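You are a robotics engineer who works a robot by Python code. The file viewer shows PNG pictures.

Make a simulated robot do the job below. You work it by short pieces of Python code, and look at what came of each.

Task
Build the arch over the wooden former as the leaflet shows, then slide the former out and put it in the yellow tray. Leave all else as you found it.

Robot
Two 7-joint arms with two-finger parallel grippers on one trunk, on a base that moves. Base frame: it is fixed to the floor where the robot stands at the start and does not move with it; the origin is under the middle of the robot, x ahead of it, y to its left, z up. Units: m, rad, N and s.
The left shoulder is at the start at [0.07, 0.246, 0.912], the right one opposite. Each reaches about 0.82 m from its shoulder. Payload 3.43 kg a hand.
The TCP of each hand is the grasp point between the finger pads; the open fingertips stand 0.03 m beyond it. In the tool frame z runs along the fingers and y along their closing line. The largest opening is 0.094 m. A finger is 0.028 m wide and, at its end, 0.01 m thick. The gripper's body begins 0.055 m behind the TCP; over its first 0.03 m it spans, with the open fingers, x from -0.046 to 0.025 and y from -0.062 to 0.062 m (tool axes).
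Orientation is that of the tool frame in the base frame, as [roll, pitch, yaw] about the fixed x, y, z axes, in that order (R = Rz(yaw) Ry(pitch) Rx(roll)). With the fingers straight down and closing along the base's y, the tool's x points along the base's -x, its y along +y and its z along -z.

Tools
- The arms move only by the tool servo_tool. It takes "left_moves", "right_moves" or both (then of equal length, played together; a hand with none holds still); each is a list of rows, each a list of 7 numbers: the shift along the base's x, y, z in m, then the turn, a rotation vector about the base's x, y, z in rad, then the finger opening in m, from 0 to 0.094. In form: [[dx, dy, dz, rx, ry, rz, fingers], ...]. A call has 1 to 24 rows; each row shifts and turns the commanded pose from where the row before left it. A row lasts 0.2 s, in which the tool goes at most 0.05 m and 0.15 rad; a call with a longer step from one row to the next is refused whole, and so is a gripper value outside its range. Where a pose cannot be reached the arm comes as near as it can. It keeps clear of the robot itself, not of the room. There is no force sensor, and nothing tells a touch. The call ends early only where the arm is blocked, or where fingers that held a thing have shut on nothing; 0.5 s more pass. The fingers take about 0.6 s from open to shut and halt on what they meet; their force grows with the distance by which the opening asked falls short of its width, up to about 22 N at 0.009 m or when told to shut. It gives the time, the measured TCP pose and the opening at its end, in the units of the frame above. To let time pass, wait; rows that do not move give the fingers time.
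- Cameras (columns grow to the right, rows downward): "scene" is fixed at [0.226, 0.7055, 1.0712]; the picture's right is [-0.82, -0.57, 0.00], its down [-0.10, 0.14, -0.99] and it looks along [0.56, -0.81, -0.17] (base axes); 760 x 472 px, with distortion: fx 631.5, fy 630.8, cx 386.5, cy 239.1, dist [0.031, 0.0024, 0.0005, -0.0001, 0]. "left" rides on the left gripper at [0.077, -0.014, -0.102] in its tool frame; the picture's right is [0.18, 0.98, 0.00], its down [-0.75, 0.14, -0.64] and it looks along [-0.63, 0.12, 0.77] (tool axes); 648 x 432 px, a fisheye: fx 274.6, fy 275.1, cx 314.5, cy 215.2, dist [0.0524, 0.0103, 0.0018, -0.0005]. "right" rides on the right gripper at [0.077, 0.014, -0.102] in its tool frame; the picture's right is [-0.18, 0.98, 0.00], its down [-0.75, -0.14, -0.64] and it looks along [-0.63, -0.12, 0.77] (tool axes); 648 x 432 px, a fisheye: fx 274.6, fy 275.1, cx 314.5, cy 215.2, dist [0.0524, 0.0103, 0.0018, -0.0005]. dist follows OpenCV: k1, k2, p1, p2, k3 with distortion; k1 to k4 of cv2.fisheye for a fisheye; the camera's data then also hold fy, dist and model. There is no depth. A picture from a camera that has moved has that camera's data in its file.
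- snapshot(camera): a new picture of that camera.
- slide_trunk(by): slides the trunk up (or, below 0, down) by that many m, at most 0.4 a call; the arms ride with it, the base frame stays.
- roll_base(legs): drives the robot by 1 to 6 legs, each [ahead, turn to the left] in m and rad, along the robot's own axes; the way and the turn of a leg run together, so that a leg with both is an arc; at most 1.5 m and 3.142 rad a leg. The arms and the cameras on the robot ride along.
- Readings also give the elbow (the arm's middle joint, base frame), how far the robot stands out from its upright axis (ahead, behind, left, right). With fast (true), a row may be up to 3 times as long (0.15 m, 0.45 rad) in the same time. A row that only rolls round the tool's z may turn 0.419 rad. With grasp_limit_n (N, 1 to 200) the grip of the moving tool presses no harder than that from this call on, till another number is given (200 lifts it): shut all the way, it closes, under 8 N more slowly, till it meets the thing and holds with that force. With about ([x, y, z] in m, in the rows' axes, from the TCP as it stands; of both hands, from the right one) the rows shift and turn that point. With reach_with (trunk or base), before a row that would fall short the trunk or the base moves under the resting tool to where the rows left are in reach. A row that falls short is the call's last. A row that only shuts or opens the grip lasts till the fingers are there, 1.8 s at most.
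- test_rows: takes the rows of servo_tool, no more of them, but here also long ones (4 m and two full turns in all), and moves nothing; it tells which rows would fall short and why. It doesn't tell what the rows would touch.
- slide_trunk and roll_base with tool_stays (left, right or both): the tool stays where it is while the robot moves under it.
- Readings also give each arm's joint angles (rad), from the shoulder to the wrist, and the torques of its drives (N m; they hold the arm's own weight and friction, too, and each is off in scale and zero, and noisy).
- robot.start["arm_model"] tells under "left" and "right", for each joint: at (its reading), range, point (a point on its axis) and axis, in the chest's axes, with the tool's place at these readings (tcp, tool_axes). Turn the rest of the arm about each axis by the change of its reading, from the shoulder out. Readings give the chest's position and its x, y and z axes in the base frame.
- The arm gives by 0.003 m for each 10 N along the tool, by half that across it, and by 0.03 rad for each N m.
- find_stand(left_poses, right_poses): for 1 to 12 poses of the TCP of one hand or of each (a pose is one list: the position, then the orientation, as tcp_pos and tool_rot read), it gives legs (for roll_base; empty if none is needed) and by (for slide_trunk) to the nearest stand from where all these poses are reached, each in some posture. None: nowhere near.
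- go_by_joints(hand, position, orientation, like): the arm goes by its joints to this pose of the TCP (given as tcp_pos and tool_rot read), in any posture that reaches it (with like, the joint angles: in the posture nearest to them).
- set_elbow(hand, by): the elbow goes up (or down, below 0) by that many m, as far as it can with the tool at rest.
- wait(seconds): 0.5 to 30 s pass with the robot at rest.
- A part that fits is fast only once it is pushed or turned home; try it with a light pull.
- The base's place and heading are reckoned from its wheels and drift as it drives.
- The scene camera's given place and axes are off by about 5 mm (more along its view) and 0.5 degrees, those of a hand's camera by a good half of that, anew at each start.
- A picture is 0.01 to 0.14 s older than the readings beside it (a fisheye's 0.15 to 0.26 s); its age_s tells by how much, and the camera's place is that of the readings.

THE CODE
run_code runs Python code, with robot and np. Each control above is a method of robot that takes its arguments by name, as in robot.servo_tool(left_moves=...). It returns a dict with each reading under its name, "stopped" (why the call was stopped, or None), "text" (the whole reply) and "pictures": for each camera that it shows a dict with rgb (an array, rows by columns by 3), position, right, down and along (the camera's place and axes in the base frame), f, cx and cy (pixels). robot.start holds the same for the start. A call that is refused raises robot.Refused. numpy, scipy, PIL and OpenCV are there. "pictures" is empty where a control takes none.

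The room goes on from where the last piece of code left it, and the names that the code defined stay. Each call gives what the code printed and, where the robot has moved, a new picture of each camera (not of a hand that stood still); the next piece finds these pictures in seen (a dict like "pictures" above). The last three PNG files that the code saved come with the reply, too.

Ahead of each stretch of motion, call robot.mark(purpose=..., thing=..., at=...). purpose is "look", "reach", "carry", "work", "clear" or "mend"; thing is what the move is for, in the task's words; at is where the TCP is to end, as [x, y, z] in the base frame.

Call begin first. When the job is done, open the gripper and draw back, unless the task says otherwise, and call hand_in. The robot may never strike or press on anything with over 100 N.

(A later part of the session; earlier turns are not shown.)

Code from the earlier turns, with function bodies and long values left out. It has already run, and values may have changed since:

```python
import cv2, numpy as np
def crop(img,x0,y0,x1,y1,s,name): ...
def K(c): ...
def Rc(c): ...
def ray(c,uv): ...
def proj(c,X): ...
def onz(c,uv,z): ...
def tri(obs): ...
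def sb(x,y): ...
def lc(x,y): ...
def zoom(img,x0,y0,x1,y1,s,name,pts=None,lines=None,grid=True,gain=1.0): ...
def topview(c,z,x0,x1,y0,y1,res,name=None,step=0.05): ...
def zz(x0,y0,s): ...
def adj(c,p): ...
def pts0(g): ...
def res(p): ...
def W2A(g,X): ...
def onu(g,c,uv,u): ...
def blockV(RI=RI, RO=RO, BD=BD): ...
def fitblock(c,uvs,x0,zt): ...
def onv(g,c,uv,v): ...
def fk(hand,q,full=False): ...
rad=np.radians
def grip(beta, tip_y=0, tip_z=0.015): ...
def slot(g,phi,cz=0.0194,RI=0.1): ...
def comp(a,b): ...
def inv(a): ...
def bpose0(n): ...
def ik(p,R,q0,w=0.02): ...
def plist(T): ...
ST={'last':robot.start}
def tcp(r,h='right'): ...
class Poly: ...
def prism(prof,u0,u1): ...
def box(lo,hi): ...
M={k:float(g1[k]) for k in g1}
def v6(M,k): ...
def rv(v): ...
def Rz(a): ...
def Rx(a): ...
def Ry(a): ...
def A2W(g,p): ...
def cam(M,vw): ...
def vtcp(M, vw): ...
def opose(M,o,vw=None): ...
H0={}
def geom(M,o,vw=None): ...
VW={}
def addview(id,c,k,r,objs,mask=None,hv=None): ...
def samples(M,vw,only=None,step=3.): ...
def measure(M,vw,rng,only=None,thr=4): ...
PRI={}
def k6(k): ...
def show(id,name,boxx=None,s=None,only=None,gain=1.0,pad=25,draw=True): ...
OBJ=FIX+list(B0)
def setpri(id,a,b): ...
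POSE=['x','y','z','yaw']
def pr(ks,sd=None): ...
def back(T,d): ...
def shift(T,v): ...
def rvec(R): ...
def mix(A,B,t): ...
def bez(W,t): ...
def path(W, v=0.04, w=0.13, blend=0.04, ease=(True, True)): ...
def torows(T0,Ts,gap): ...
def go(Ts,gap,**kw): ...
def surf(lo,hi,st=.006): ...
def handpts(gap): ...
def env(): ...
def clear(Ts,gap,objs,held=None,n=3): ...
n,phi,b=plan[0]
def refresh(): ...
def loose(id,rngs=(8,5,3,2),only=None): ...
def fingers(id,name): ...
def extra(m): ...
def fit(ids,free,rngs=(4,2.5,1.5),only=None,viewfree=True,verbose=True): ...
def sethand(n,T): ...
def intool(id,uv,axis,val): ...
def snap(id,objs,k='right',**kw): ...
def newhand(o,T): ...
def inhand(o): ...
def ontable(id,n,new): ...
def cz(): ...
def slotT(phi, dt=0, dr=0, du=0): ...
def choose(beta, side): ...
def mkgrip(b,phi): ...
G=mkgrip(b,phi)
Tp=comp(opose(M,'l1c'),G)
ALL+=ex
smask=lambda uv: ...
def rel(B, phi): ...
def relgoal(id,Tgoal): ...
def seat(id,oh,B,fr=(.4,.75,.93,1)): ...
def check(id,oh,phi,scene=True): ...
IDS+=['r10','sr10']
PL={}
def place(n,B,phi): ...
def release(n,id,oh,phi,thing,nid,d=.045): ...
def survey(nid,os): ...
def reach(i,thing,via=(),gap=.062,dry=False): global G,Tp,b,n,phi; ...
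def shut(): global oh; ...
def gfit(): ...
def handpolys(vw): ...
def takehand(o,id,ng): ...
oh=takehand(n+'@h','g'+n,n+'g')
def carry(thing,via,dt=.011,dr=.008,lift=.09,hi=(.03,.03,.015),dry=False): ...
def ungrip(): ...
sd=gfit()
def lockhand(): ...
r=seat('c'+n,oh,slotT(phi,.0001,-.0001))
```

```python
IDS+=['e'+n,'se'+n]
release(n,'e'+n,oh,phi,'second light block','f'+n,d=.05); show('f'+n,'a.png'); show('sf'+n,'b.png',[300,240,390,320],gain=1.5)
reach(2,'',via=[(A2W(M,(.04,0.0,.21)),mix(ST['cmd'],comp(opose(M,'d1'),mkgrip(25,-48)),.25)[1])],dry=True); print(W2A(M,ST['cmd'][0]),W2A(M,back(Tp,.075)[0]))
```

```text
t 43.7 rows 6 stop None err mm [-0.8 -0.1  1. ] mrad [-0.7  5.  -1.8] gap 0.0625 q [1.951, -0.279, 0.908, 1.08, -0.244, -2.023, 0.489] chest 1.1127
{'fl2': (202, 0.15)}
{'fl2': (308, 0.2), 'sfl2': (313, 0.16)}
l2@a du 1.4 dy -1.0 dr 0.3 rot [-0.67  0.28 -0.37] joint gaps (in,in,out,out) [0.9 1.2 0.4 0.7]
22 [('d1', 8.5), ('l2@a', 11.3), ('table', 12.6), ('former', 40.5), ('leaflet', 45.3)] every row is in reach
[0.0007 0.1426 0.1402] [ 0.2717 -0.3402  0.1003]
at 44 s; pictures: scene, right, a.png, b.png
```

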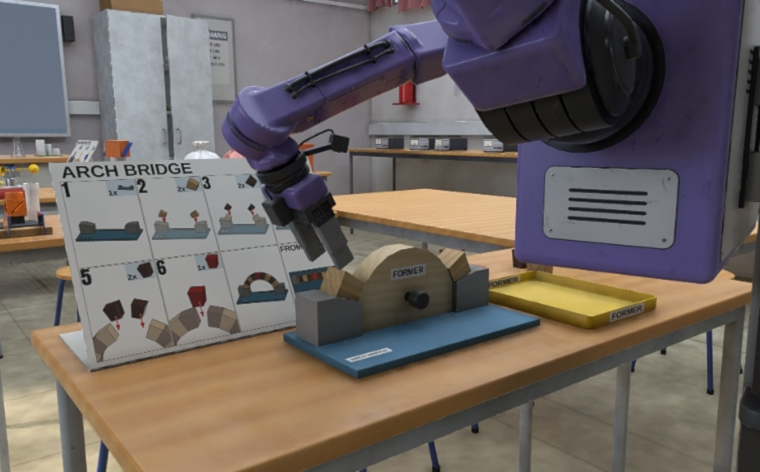

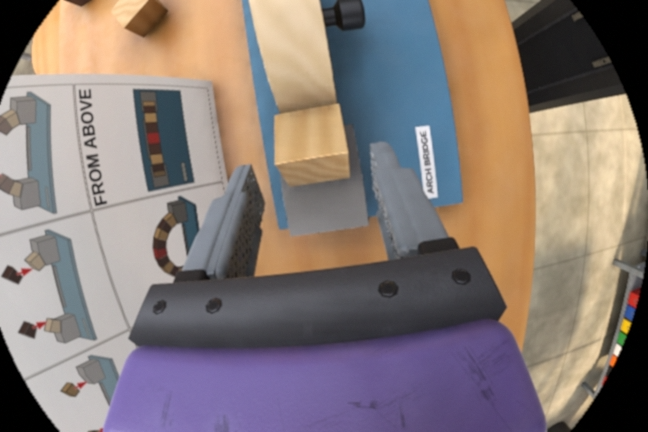

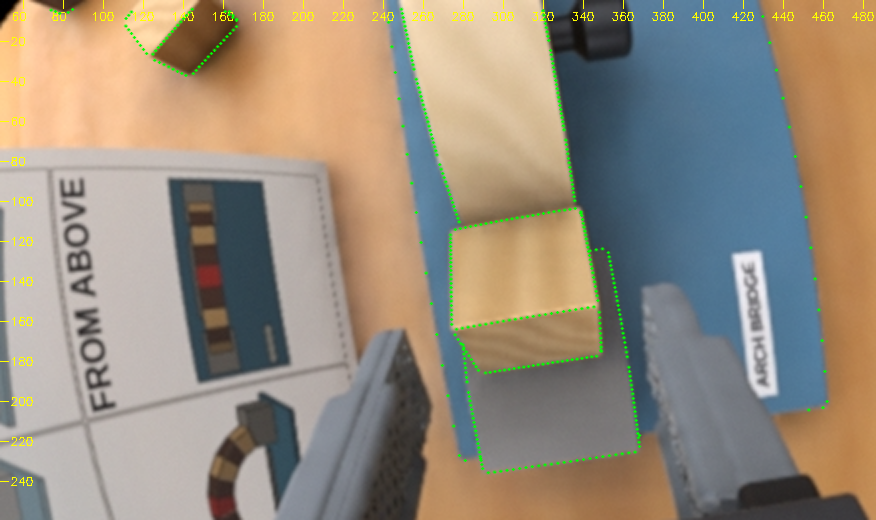

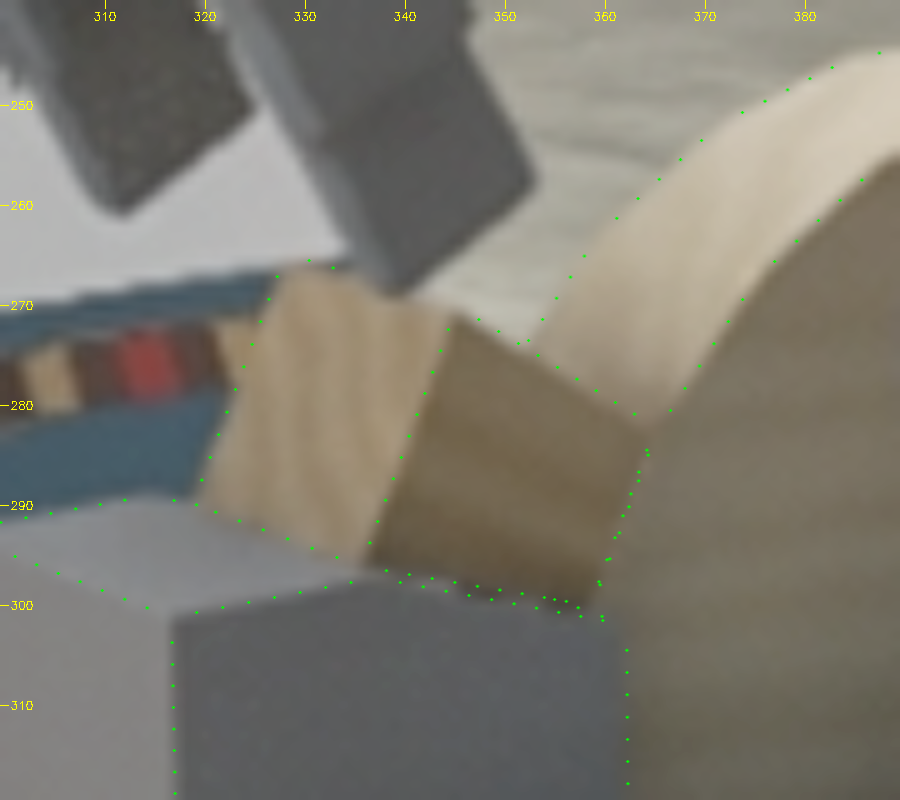

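```python
def shut():
    global oh
    T=ST['cmd']; r=go([T,T,T,T],[.052,.047,.042,0.0]); OBJ.remove(n); id='g'+n; ex=ontable(id,n,n+'g'); snap(id,OBJ+[n+'g']); loose(id,rngs=(5,3,2),only=OBJ); fit([id],ex,rngs=(5,3,2,1.5),viewfree=False)
    oh=takehand(n+'@h',id,n+'g'); print(inv(G)[0]); return r['right_finger_gap']
e=reach(2,'first dark block',via=[(A2W(M,(.04,0.0,.2)),mix(ST['cmd'],Tp,.25)[1])])
if e<.0025: shut(); show('g'+n,'a.png')
else: show('p'+n,'a.png')
```

```text
22 [('d1', 8.5), ('l2@a', 10.7), ('table', 12.6), ('former', 35.9), ('leaflet', 43.8)] every row is in reach
t 48.4 rows 22 stop None err mm [-0.8 -1.3  0.9] mrad [ 0.4  0.5 -2.1] gap 0.0625 q [1.674, 0.82, 0.869, 0.976, -1.196, -1.401, -0.904] chest 1.1123
{'pd1': (201, 0.25)}
view [-0.0007  0.0002 -0.0003  0.0018  0.0007 -0.0053] block off plan (tool mm) [-1.7  0.5  1. ] [ 0.1882  0.2182 -0.3293]
t 50.0 rows 4 stop None err mm [-1.  -1.2  0.6] mrad [ 2.4  0.4 -2.1] gap 0.0444 q [1.658, 0.831, 0.908, 0.977, -1.216, -1.417, -0.899] chest 1.1122
{'gd1': (102, 0.25)}
{'gd1': (166, 0.25)}
{'gd1': (175, 0.2)}
d1@h.0=-0.0044(0.6)  d1@h.1=-0.0002(0.2)  d1@h.2=0.0475(0.4)  d1@h.3=-0.0001(2.9)  d1@h.4=0.0043(16.1)  d1@h.5=-0.0004(2.7)
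bottom corners above table [-1.1 -1.2 -1.  -1. ]
[-0.0042  0.      0.0485]
at 50 s; pictures: scene, right, a.png
```

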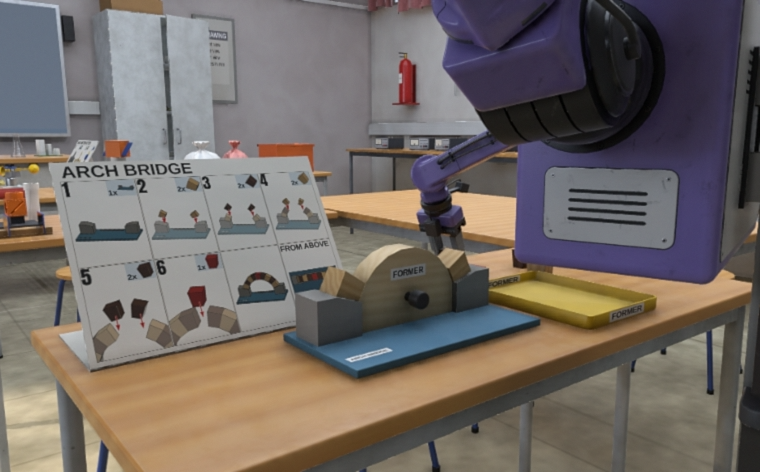

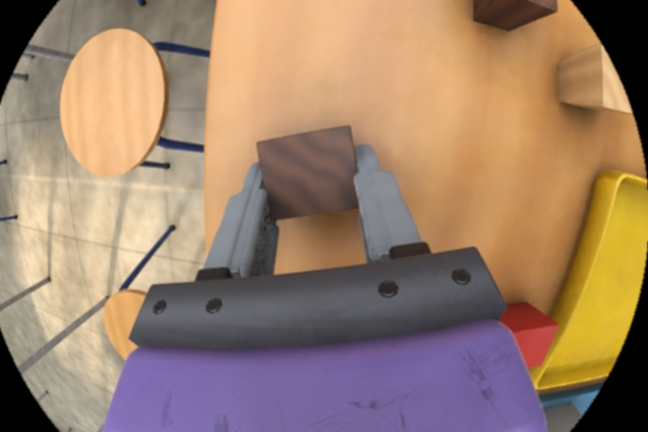

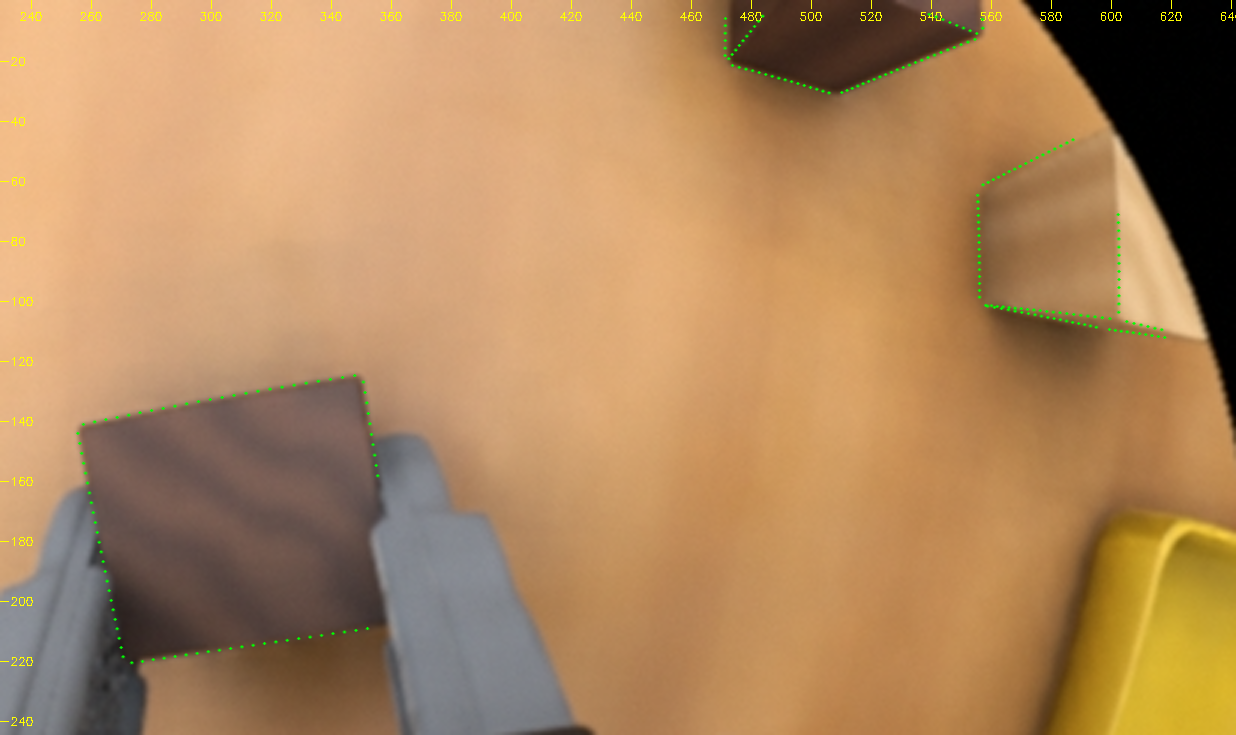

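```python
PRI[oh+'.4']=(0,.007)
carry('first dark block',[])
show('c'+n,'a.png'); show('sc'+n,'b.png',[400,200,500,300],gain=1.5)
```

```text
16 [('former', 10.4), ('l1@a', 12.0), ('aR', 41.4), ('red', 59.9), ('table', 59.9)] every row is in reach [-0.0002 -0.1019  0.1883]
t 53.9 rows 16 stop None err mm [ 0.  -1.6  0.5] mrad [-3.7  0.6  0.2] gap 0.0444 q [2.075, 1.314, 0.969, 2.309, -1.084, -1.203, -0.033] chest 1.1131
[7.46, -1.86, 9.21, 0.0, 0.05, 0.34, -0.14]
{'cd1': (295, 0.15)}
{'cd1': (368, 0.19), 'scd1': (332, 0.17)}
view [ 0.0008  0.0001 -0.0007  0.0024 -0.0004  0.002 ] slip [-0.0005 -0.0001  0.0007 -0.0002 -0.0033  0.0003]
du -0.7 dy 11.0 dr 10.4 rot [ 0.15 -0.04  0.16] joint gaps (in,in,out,out) [12.3 12.4 12.2 12.3]
at 54 s; pictures: scene, right, a.png, b.png
```

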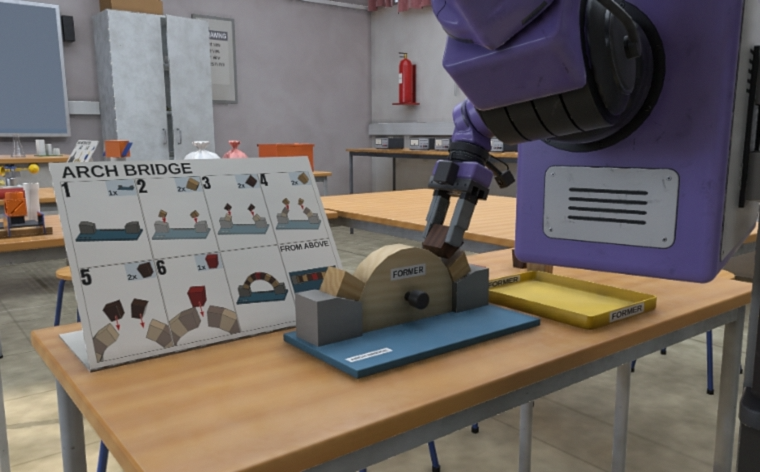

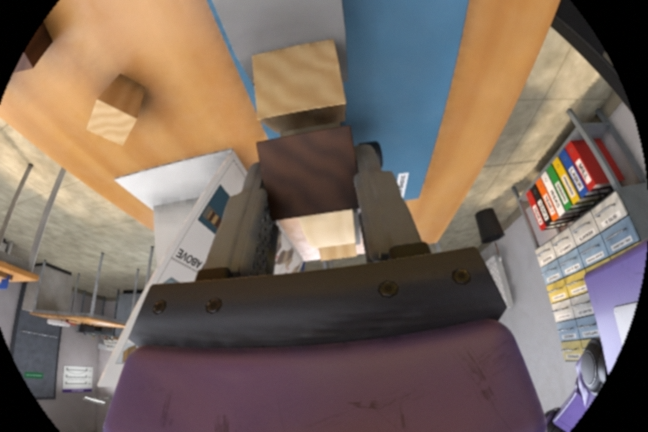

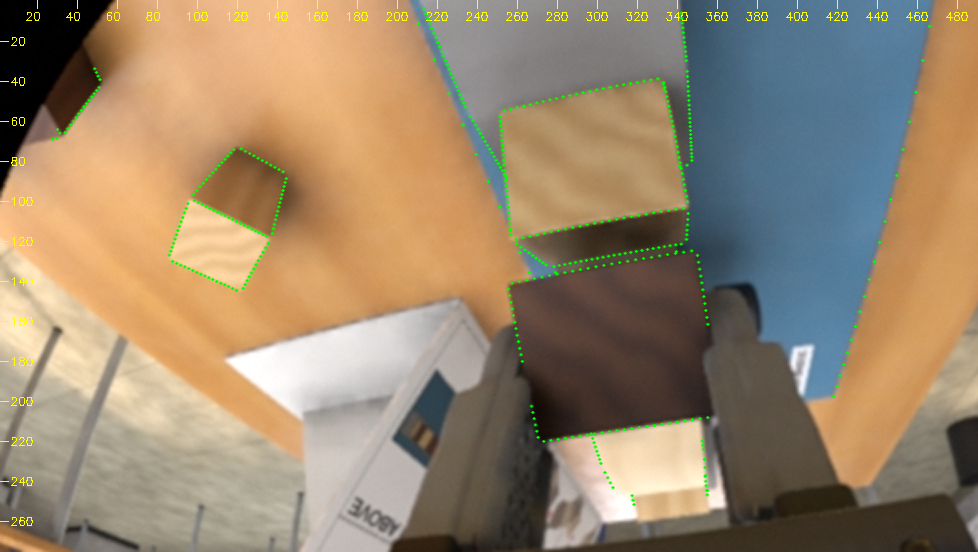

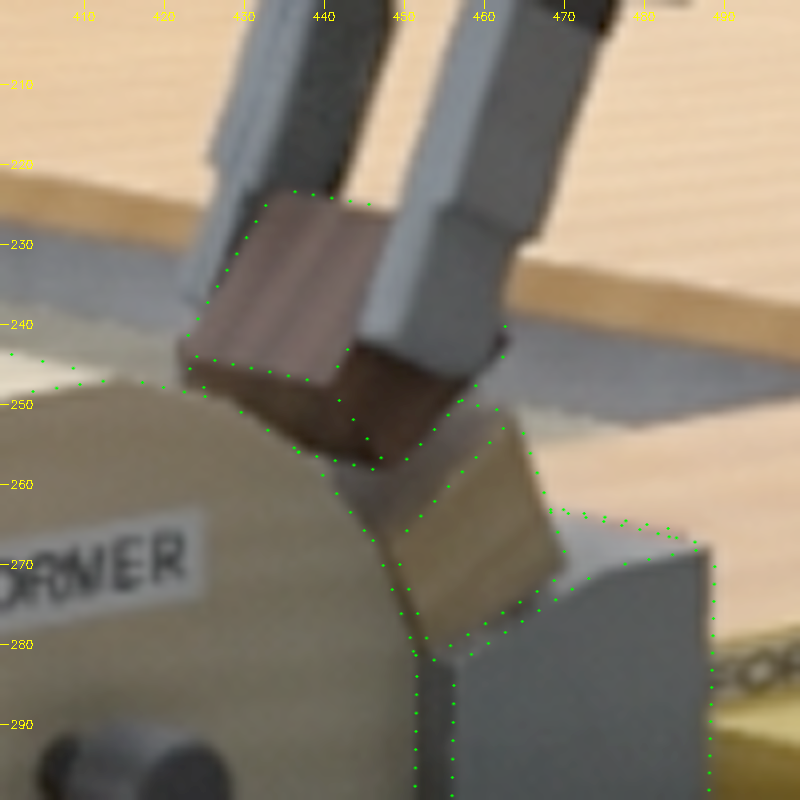

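```python
def gfit(verbose=False):
    used=set(o for id in IDS for o in VW[id]['objs'])
    fr=list(dict.fromkeys(ALL+sum([k6(o) for o in used if '@' in o],[])))
    sd=fit(IDS,fr,rngs=(2,1.5),verbose=verbose); pr(POSE+['vi','hi','fR','fc','fu','fv','zt','RI','RO'],sd)
    for o in PL: print(o,end=' '); rel(opose(M,o),PL[o])
    return sd
sd=gfit(); pr(k6(oh),sd); rel(opose(M,oh,VW['c'+n]),phi)
lockhand(); r=seat('c'+n,oh,slotT(phi,.0005,-.0002,-.0003)); print(r['right_joint torques'])
check('e'+n,oh,phi); show('e'+n,'a.png',[200,20,420,280]); show('se'+n,'b.png',[400,200,500,300],gain=1.5)
```

```text
x=0.7572(0.3)  y=-0.1032(0.3)  z=0.7727(0.3)  yaw=-0.3009(0.8)  vi=0.0950(0.2)  hi=0.0510(0.3)  fR=0.0989(0.3)  fc=0.0205(0.4)  fu=0.0002(0.1)  fv=-0.0000(0.2)  zt=0.7593(0.3)  RI=0.0993(0.2)  RO=0.1408(0.2)
l1@a du -0.8 dy 0.0 dr 0.6 rot [-0.14 -0.21  0.08] joint gaps (in,in,out,out) [0.1 0.2 0.2 0.3]
l2@a du 1.4 dy -0.8 dr 0.3 rot [-0.64  0.22 -0.56] joint gaps (in,in,out,out) [0.6 1.  0.2 0.6]
d1@h.0=-0.0050(0.4)  d1@h.1=-0.0002(0.2)  d1@h.2=0.0481(0.5)  d1@h.3=-0.0002(2.9)  d1@h.4=0.0012(6.6)  d1@h.5=0.0001(2.7)
du -0.7 dy 11.0 dr 10.6 rot [ 0.09 -0.01  0.13] joint gaps (in,in,out,out) [12.4 12.5 12.3 12.4]
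t 54.9 rows 4 stop None err mm [-0.9 -1.4  0.9] mrad [-2.7 -1.6  1.6] gap 0.0444 q [2.047, 1.299, 0.948, 2.3, -1.131, -1.155, -0.044] chest 1.1131
[7.98, -1.25, 9.14, 0.83, 0.08, 0.32, -0.09]
{'ed1': (287, 0.14)}
{'ed1': (346, 0.17), 'sed1': (318, 0.17)}
view [-0.0012  0.0008 -0.0001  0.0013 -0.0004  0.0007] slip [-0.0003 -0.0001  0.0006 -0.0001  0.0043  0.0001]
du 1.1 dy 1.1 dr -0.1 rot [-0.17 -0.01  0.09] joint gaps (in,in,out,out) [1.  1.1 1.1 1.2]
at 55 s; pictures: scene, right, a.png, b.png
```

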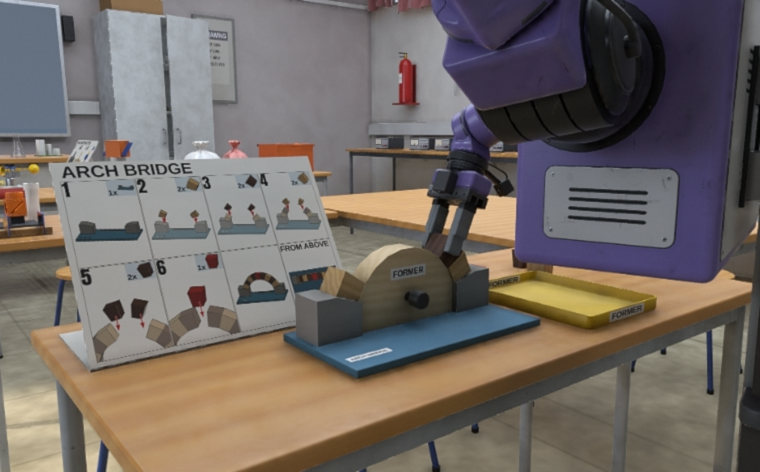

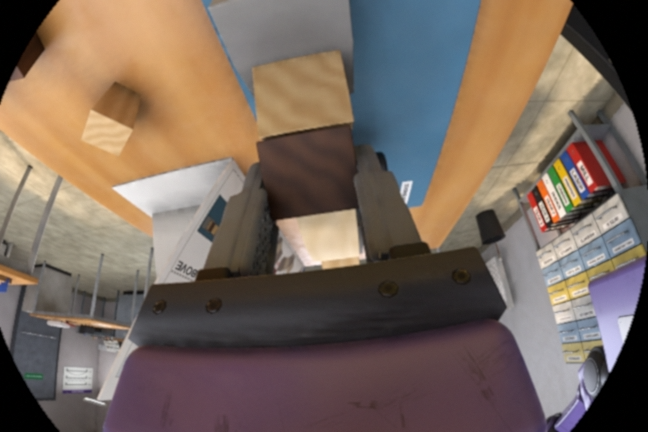

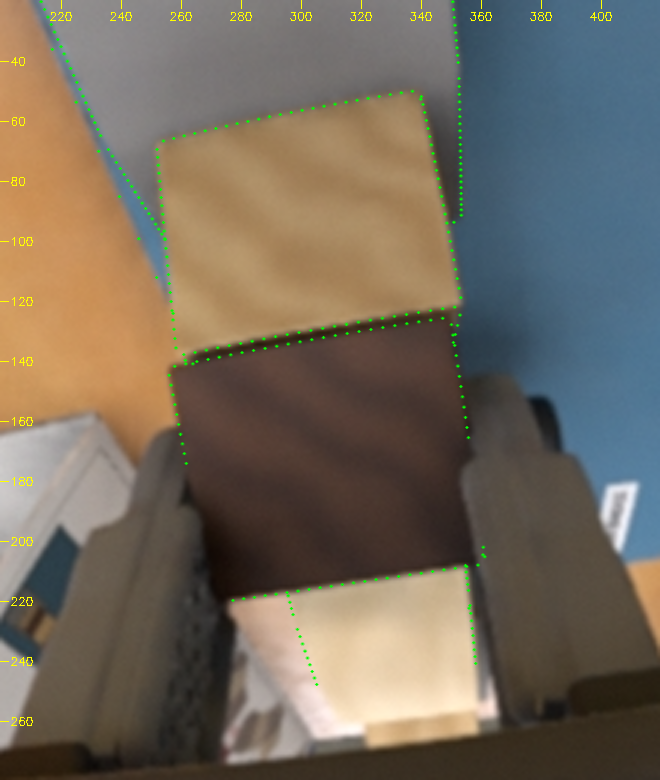

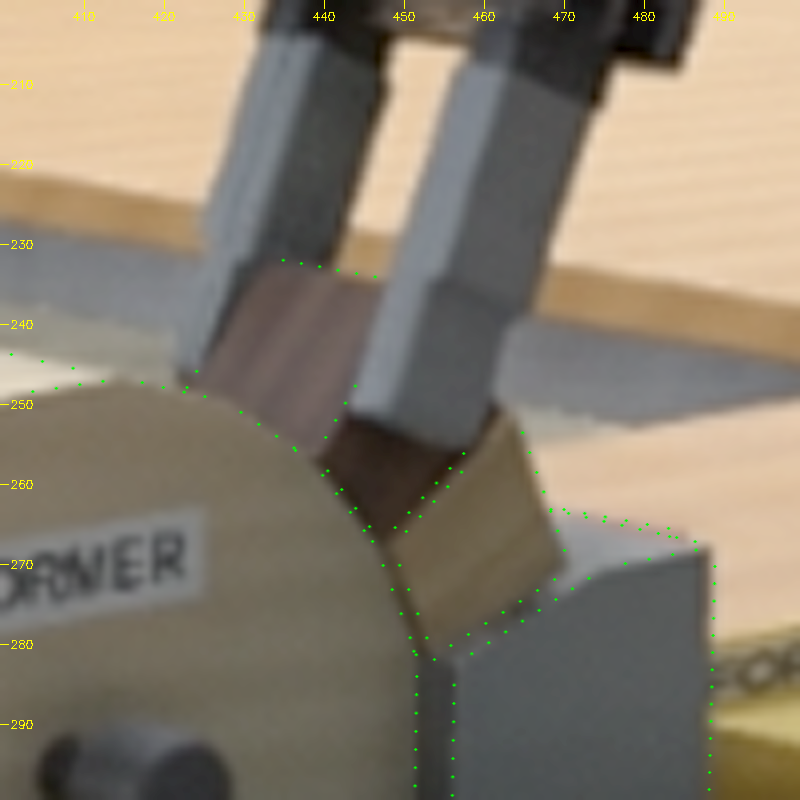

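```python
r=seat('e'+n,oh,slotT(phi,.0002,-.0002,0.0),fr=(.6,1)); print(r['right_joint torques'])
check('h'+n,oh,phi); show('h'+n,'a.png',[200,20,420,280],draw=False,gain=1.4)
```

```text
t 55.4 rows 2 stop None err mm [ 0.4 -1.3  2.3] mrad [-0.2 -0.6  1.9] gap 0.0444 q [2.046, 1.304, 0.948, 2.299, -1.126, -1.154, -0.054] chest 1.1131
[6.55, -1.06, 7.89, 0.57, 0.2, -0.06, -0.11]
{'hd1': (274, 0.16)}
{'hd1': (336, 0.16), 'shd1': (323, 0.17)}
view [ 0.0002 -0.0009  0.      0.0005  0.0005  0.0035] slip [ 0.0004  0.0001 -0.0007  0.0001 -0.006  -0.    ]
du 0.0 dy 0.1 dr -0.1 rot [ 0.4  -0.01  0.04] joint gaps (in,in,out,out) [ 0.   0.1 -0.3 -0.2]
at 55 s; pictures: scene, a.png
```

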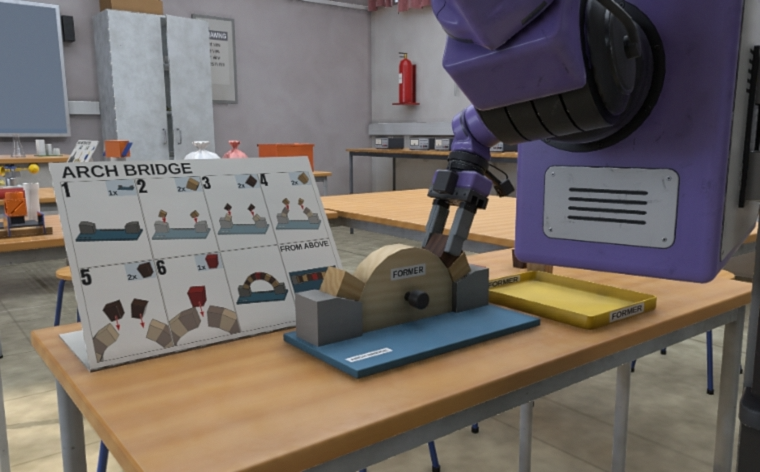

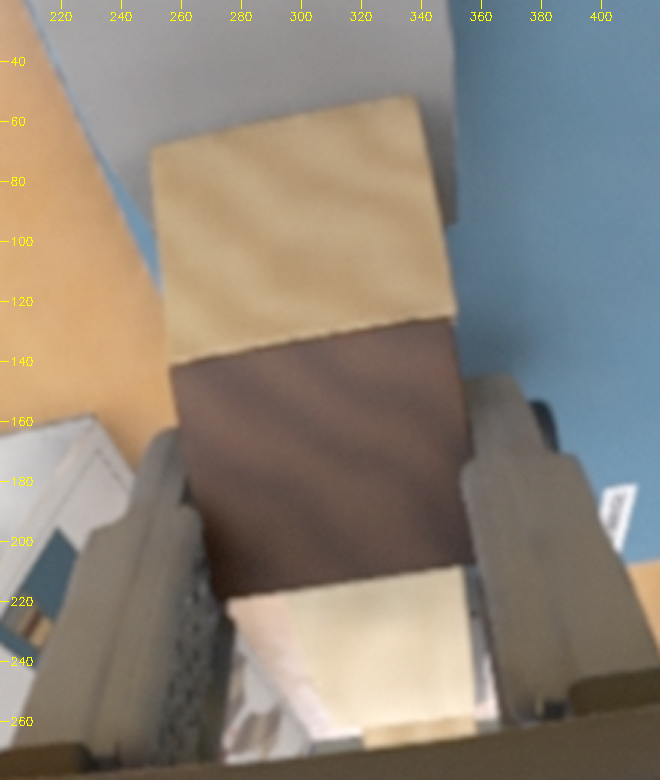

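```python
release(n,'h'+n,oh,phi,'first dark block','f'+n); show('f'+n,'a.png',[200,0,420,280]); show('sf'+n,'b.png',[400,200,500,300],gain=1.5)
reach(3,'',dry=True)
```

```text
t 57.3 rows 6 stop None err mm [-1.  -0.5  1.2] mrad [3.5 1.1 4.1] gap 0.0624 q [2.154, 1.396, 0.979, 2.325, -0.979, -1.314, -0.047] chest 1.1131
{'fd1': (342, 0.16)}
{'fd1': (424, 0.25), 'sfd1': (334, 0.18)}
d1@a du 0.0 dy 0.2 dr 0.0 rot [-0.11 -0.34 -0.01] joint gaps (in,in,out,out) [0.2 0.2 0.2 0.3]
18 [('d1@a', 5.7), ('d3', 8.6), ('l1@a', 11.3), ('table', 12.0), ('d2', 20.1)] every row is in reach
at 57 s; pictures: scene, right, a.png, b.png
```

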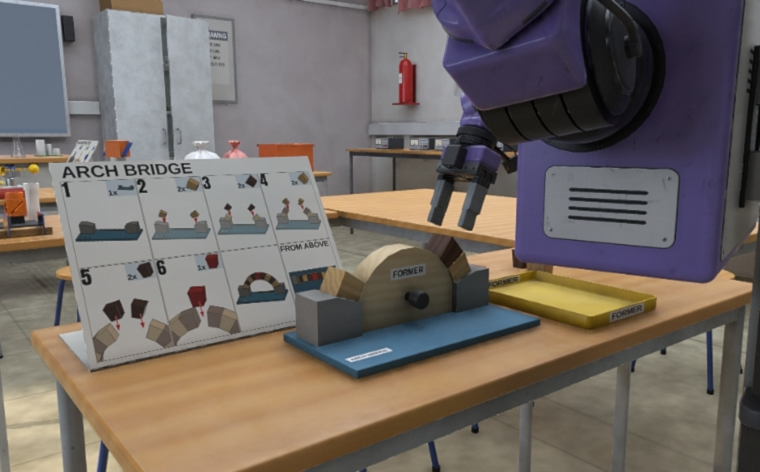

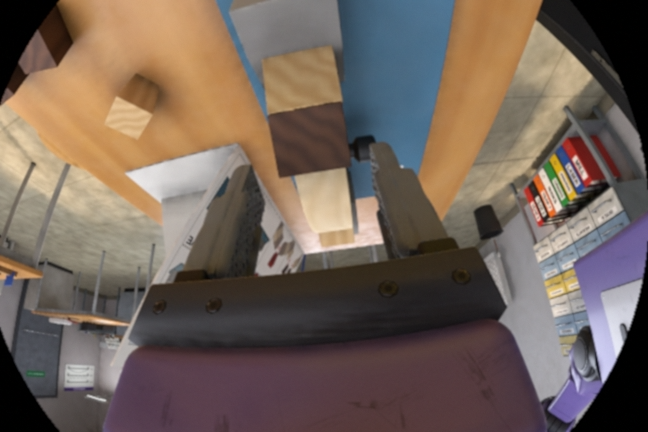

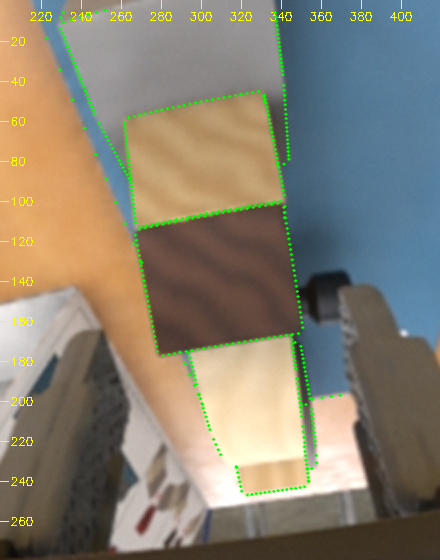

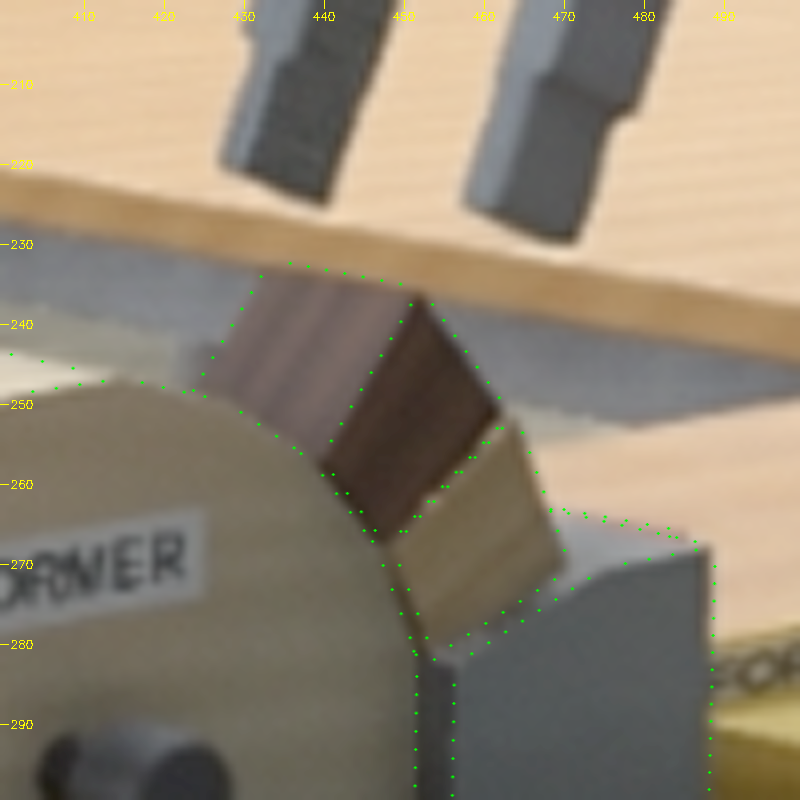

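```python
def off(d=.03,du=.02): T=back(ST['cmd'],d); return shift(T,Rz(M['yaw'])@[du,0,0])
e=reach(3,'second dark block',via=[off()])
if e<.0025: shut(); show('g'+n,'a.png')
else: show('p'+n,'a.png')
```

```text
18 [('d3', 8.6), ('table', 12.0), ('d2', 20.1), ('d1@a', 23.3), ('l1@a', 25.8)] every row is in reach
t 61.4 rows 18 stop None err mm [-0.8 -1.5  2. ] mrad [-0.8  1.9  1. ] gap 0.0624 q [1.768, 0.904, 0.869, 1.478, -1.702, -0.855, 1.356] chest 1.113
{'pd3': (260, 0.19)}
view [ 0.0008 -0.0013  0.0004 -0.0012  0.0038  0.002 ] block off plan (tool mm) [0.  1.3 0.5] [-0.2576 -0.1967  0.026 ]
t 63.3 rows 4 stop None err mm [ 0.1 -1.7  0.1] mrad [-0.8  1.9  1. ] gap 0.0444 q [1.768, 0.904, 0.867, 1.478, -1.702, -0.855, 1.36] chest 1.113
{'gd3': (158, 0.14)}
{'gd3': (207, 0.14)}
{'gd3': (222, 0.13)}
d3@h.0=0.0069(0.6)  d3@h.1=-0.0001(0.2)  d3@h.2=0.0482(0.7)  d3@h.3=-0.0002(2.9)  d3@h.4=-0.0033(4.7)  d3@h.5=0.0002(2.8)
bottom corners above table [-0.4 -0.2 -0.3 -0.5]
[0.0073 0.     0.0477]
at 63 s; pictures: scene, right, a.png
```

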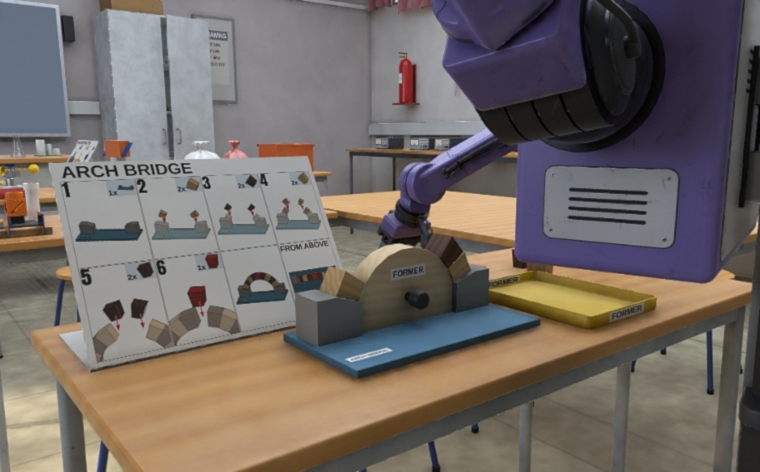

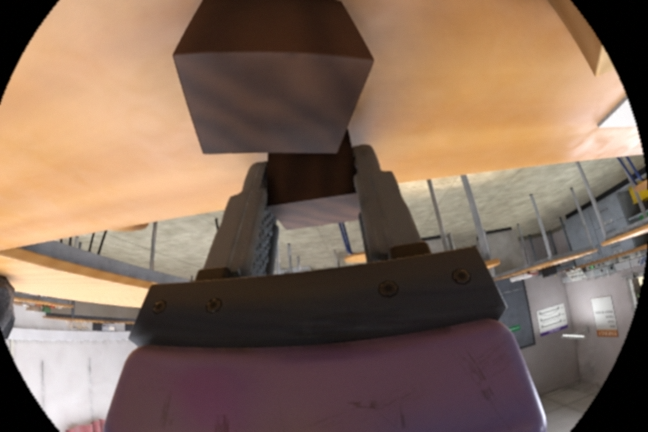

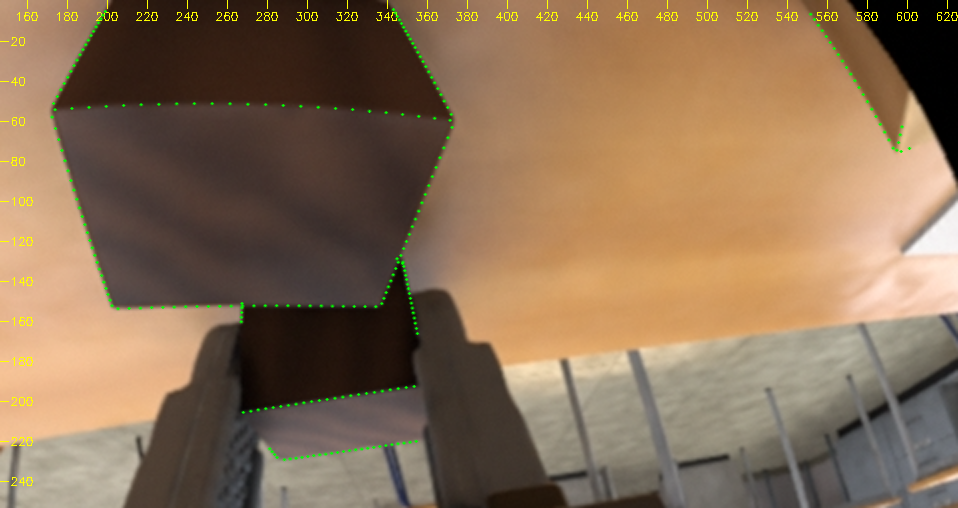

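```python
def carry(thing,via,dt=.008,dr=.006,lift=.09,hi=(.03,.03,.015),dry=False,du=0):
    Hh=inv(inhand(oh)); Tq=comp(slotT(phi,0,0,du),Hh); Tpre=comp(slotT(phi,dt,dr,du),Hh); Thi=shift(comp(slotT(phi,hi[0],hi[1]),Hh),[0,0,hi[2]])
    T=ST['cmd']; T1=shift(T,[0,0,.004]); Tl=shift(T,[0,0,lift])
    W=[T1,Tl]+[(A2W(M,p),mix(Tl,Thi,t)[1]) for p,t in via]+[Thi,Tpre]
    Ts=[T1]+path(W,v=.04,w=.13,blend=.05); Ts=Ts[:-1]+[mix(Ts[-2],Ts[-1],.75),Ts[-1]]
    c=clear(Ts[2:],.045,OBJ,inhand(oh),3); c2=clear(Ts[3:-4],.045,OBJ,inhand(oh),4); t=robot.test_rows(right_moves=torows(T,Ts[:24],0))['text']; print(len(Ts),c,c2,t,W2A(M,Thi[0]))
    if dry: return
    assert c[0][1]>2 and c2[0][1]>14 and t.startswith('every')
    robot.mark(purpose='carry',thing=thing,at=[float(x) for x in Tq[0]]); go(Ts,0.0); print(ST['last']['right_joint torques'])
    check('c'+n,oh,phi); IDS.extend(['c'+n,'sc'+n])
carry('second dark block',[((.04,-0.02,.215),.75)],hi=(.035,.03,.02),lift=.11,du=.0007)
show('c'+n,'a.png'); show('sc'+n,'b.png',[300,200,400,310],gain=1.5)
```

```text
21 [('former', 8.0), ('l2@a', 8.0), ('d2', 31.6)] [('former', 33.6), ('d1@a', 45.6), ('d2', 54.6), ('leaflet', 57.7)] every row is in reach [-0.0001  0.0979  0.1991]
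t 67.9 rows 21 stop None err mm [-1.5 -1.8  1. ] mrad [-1.   2.   7.9] gap 0.0444 q [1.913, 0.105, 1.133, 1.496, -0.592, -1.866, 0.564] chest 1.1131
[12.91, 3.42, 8.67, -2.32, -0.23, -0.38, -0.09]
{'cd3': (146, 0.15)}
{'cd3': (227, 0.2), 'scd3': (353, 0.19)}
view [-0.001   0.0013 -0.0009 -0.0001 -0.0006 -0.0004] slip [ 0.0003  0.0001 -0.0003 -0.0001  0.011  -0.0002]
du 1.0 dy -10.4 dr 8.1 rot [-0.71 -0.26  0.4 ] joint gaps (in,in,out,out) [11.6 11.3 11.1 10.8]
at 68 s; pictures: scene, right, a.png, b.png
```

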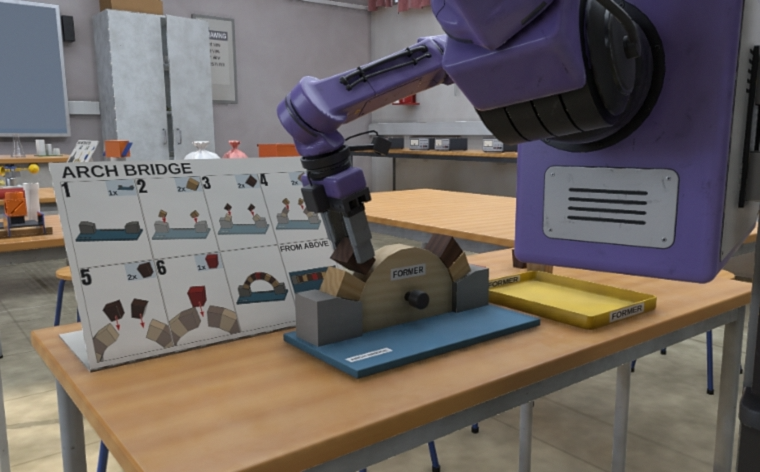

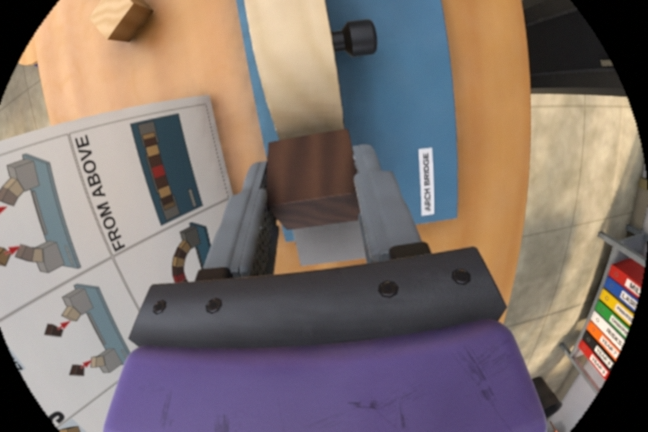

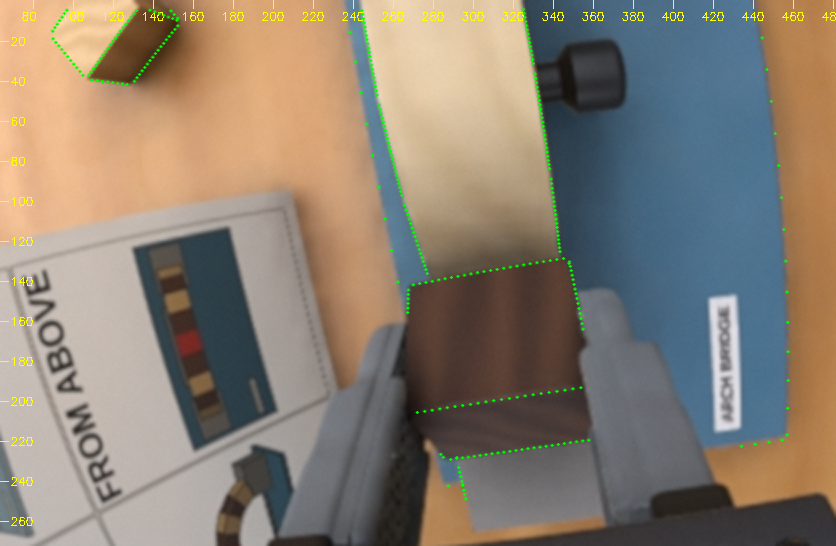

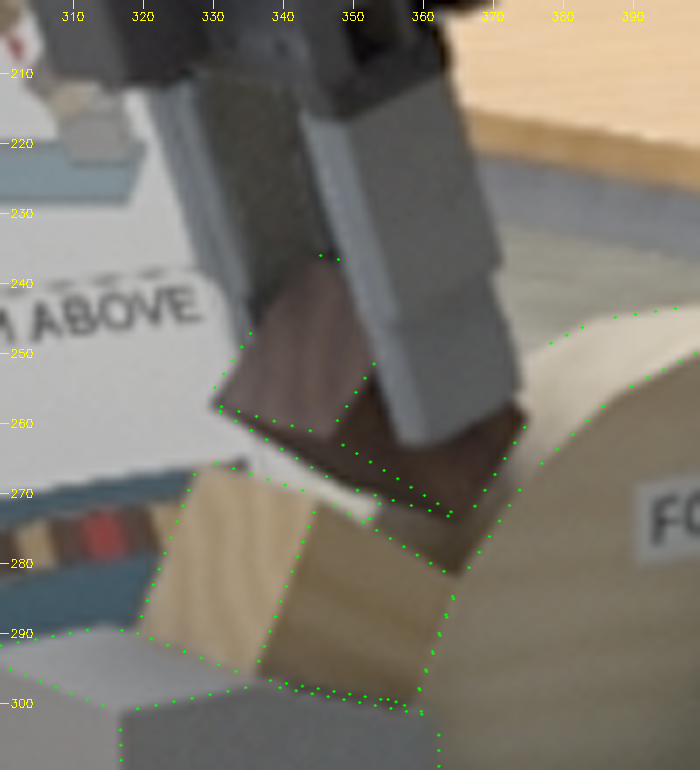

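```python
def upright():
    # the block stood flat on the table when gripped: that fixes its turn about the closing line
    R=comp(inv(vtcp(M,VW['g'+n])),opose(M,n+'g'))[1]; a=rvec(R@H0[oh].T)[1]; PRI[oh+'.4']=(a,.003); return a
print(upright()); sd=gfit(); pr(k6(oh),sd); rel(opose(M,oh,VW['c'+n]),phi)
def lockhand():
    for i,s in enumerate((.0005,.0004,.0005,.003,.003,.003)): PRI['%s.%d'%(oh,i)]=(M['%s.%d'%(oh,i)],s)
lockhand(); r=seat('c'+n,oh,slotT(phi,.0004,0.0,.0001)); print(r['right_joint torques'])
check('e'+n,oh,phi); show('e'+n,'a.png',[200,20,420,280]); show('se'+n,'b.png',[300,200,400,310],gain=1.5,draw=False)
```

```text
-0.005083537222387335
x=0.7569(0.3)  y=-0.1034(0.3)  z=0.7731(0.3)  yaw=-0.3007(0.8)  vi=0.0950(0.2)  hi=0.0510(0.3)  fR=0.0989(0.3)  fc=0.0205(0.4)  fu=0.0001(0.1)  fv=0.0000(0.2)  zt=0.7596(0.3)  RI=0.0993(0.1)  RO=0.1408(0.1)
l1@a du -0.8 dy 0.2 dr 0.5 rot [-0.32 -0.15  0.  ] joint gaps (in,in,out,out) [0.3 0.3 0.5 0.6]
l2@a du 1.4 dy -0.6 dr 0.3 rot [-0.61  0.21 -0.57] joint gaps (in,in,out,out) [ 0.4  0.8 -0.   0.4]
d1@a du 0.1 dy 0.2 dr -0.4 rot [-0.27 -0.46  0.01] joint gaps (in,in,out,out) [0.1 0.1 0.3 0.3]
d3@h.0=0.0074(0.3)  d3@h.1=-0.0001(0.2)  d3@h.2=0.0481(0.4)  d3@h.3=-0.0002(2.9)  d3@h.4=-0.0046(2.9)  d3@h.5=-0.0000(2.8)
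du 0.9 dy -10.0 dr 8.1 rot [ 0.01 -0.26  0.4 ] joint gaps (in,in,out,out) [11.1 10.9 11.2 10.9]
t 68.8 rows 4 stop None err mm [ 0.5 -0.9  1.1] mrad [-0.5  3.   7.3] gap 0.0444 q [1.894, 0.094, 1.119, 1.487, -0.613, -1.841, 0.562] chest 1.1131
[12.74, 2.63, 8.84, -2.58, -0.27, -0.34, -0.14]
{'ed3': (189, 0.17)}
{'ed3': (277, 0.15), 'sed3': (349, 0.17)}
view [-0.0003  0.001  -0.0012 -0.0008 -0.0017 -0.0001] slip [ 0.      0.      0.0001 -0.0001 -0.0001  0.0004]
du 0.5 dy -0.7 dr 0.7 rot [-0.02  0.15  0.03] joint gaps (in,in,out,out) [0.8 0.8 0.8 0.8]
at 69 s; pictures: scene, right, a.png, b.png
```

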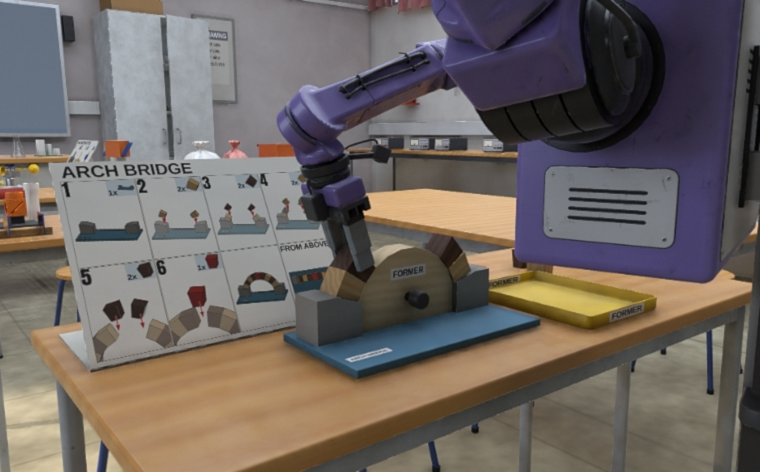

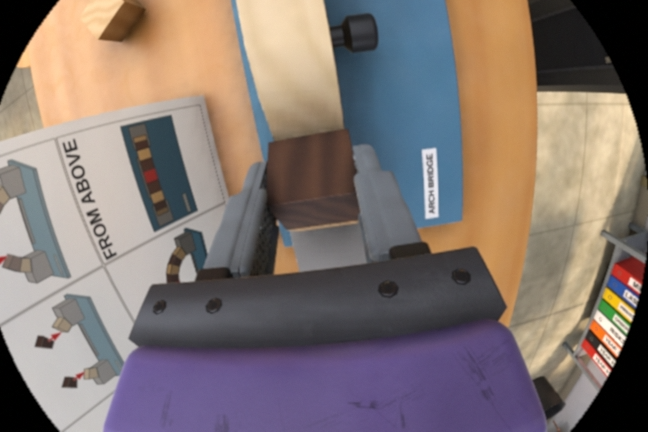

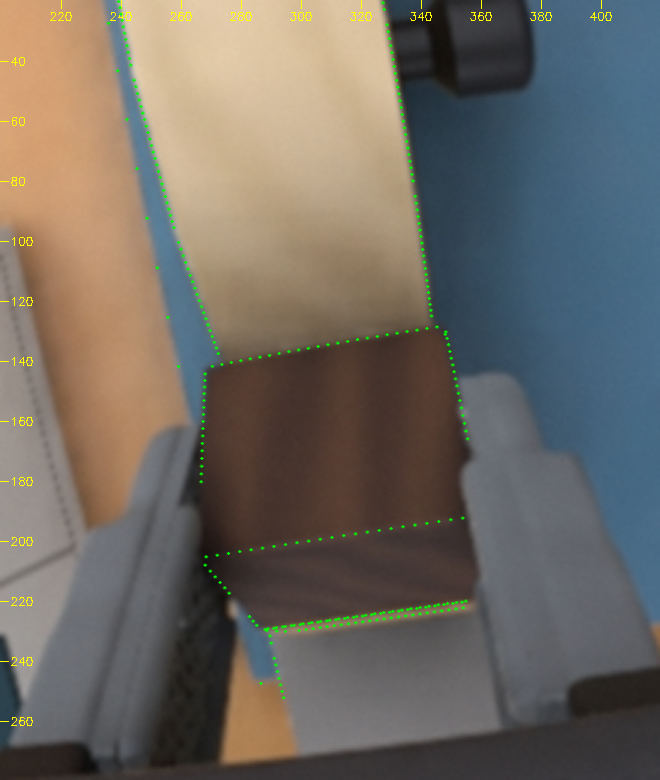

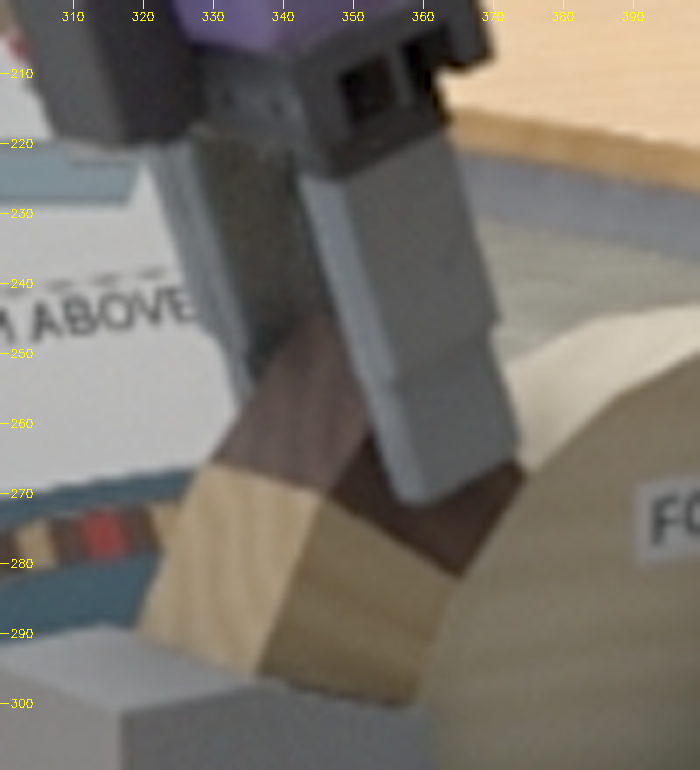

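```python
release(n,'e'+n,oh,phi,'second dark block','f'+n,d=.05); show('f'+n,'a.png',[200,0,420,280]); show('sf'+n,'b.png',[290,200,500,330],gain=1.5)
reach(4,'',via=[(A2W(M,(.03,0.02,.21)),mix(ST['cmd'],comp(opose(M,'l4'),mkgrip(10,-32)),.2)[1])],dry=True); print(W2A(M,ST['cmd'][0]),W2A(M,back(Tp,.075)[0]))
for bb in(0,20,25): print(bb,np.round(choose(rad(bb),-1),4))
```

```text
t 71.0 rows 6 stop None err mm [-0.1 -1.4 -0.2] mrad [-0.5  3.   7.3] gap 0.0625 q [1.962, 0.059, 1.161, 1.426, -0.492, -1.944, 0.583] chest 1.1137
{'fd3': (220, 0.17)}
{'fd3': (318, 0.16), 'sfd3': (360, 0.16)}
d3@a du 0.2 dy 0.4 dr -0.3 rot [ 0.86  0.23 -0.03] joint gaps (in,in,out,out) [-0.4 -0.4  0.2  0.2]
22 [('l4', 8.6), ('d3@a', 16.1), ('d1@a', 17.1), ('d4', 17.3), ('table', 20.6)] every row is in reach
[0.0001 0.1116 0.1753] [ 0.097  -0.4549  0.1129]
0 [567.       0.       0.02     0.0034   0.0027]
20 [474.       0.006    0.0185   0.0034   0.01  ]
25 [513.       0.004    0.0185   0.0032   0.0087]
at 71 s; pictures: scene, right, a.png, b.png
```

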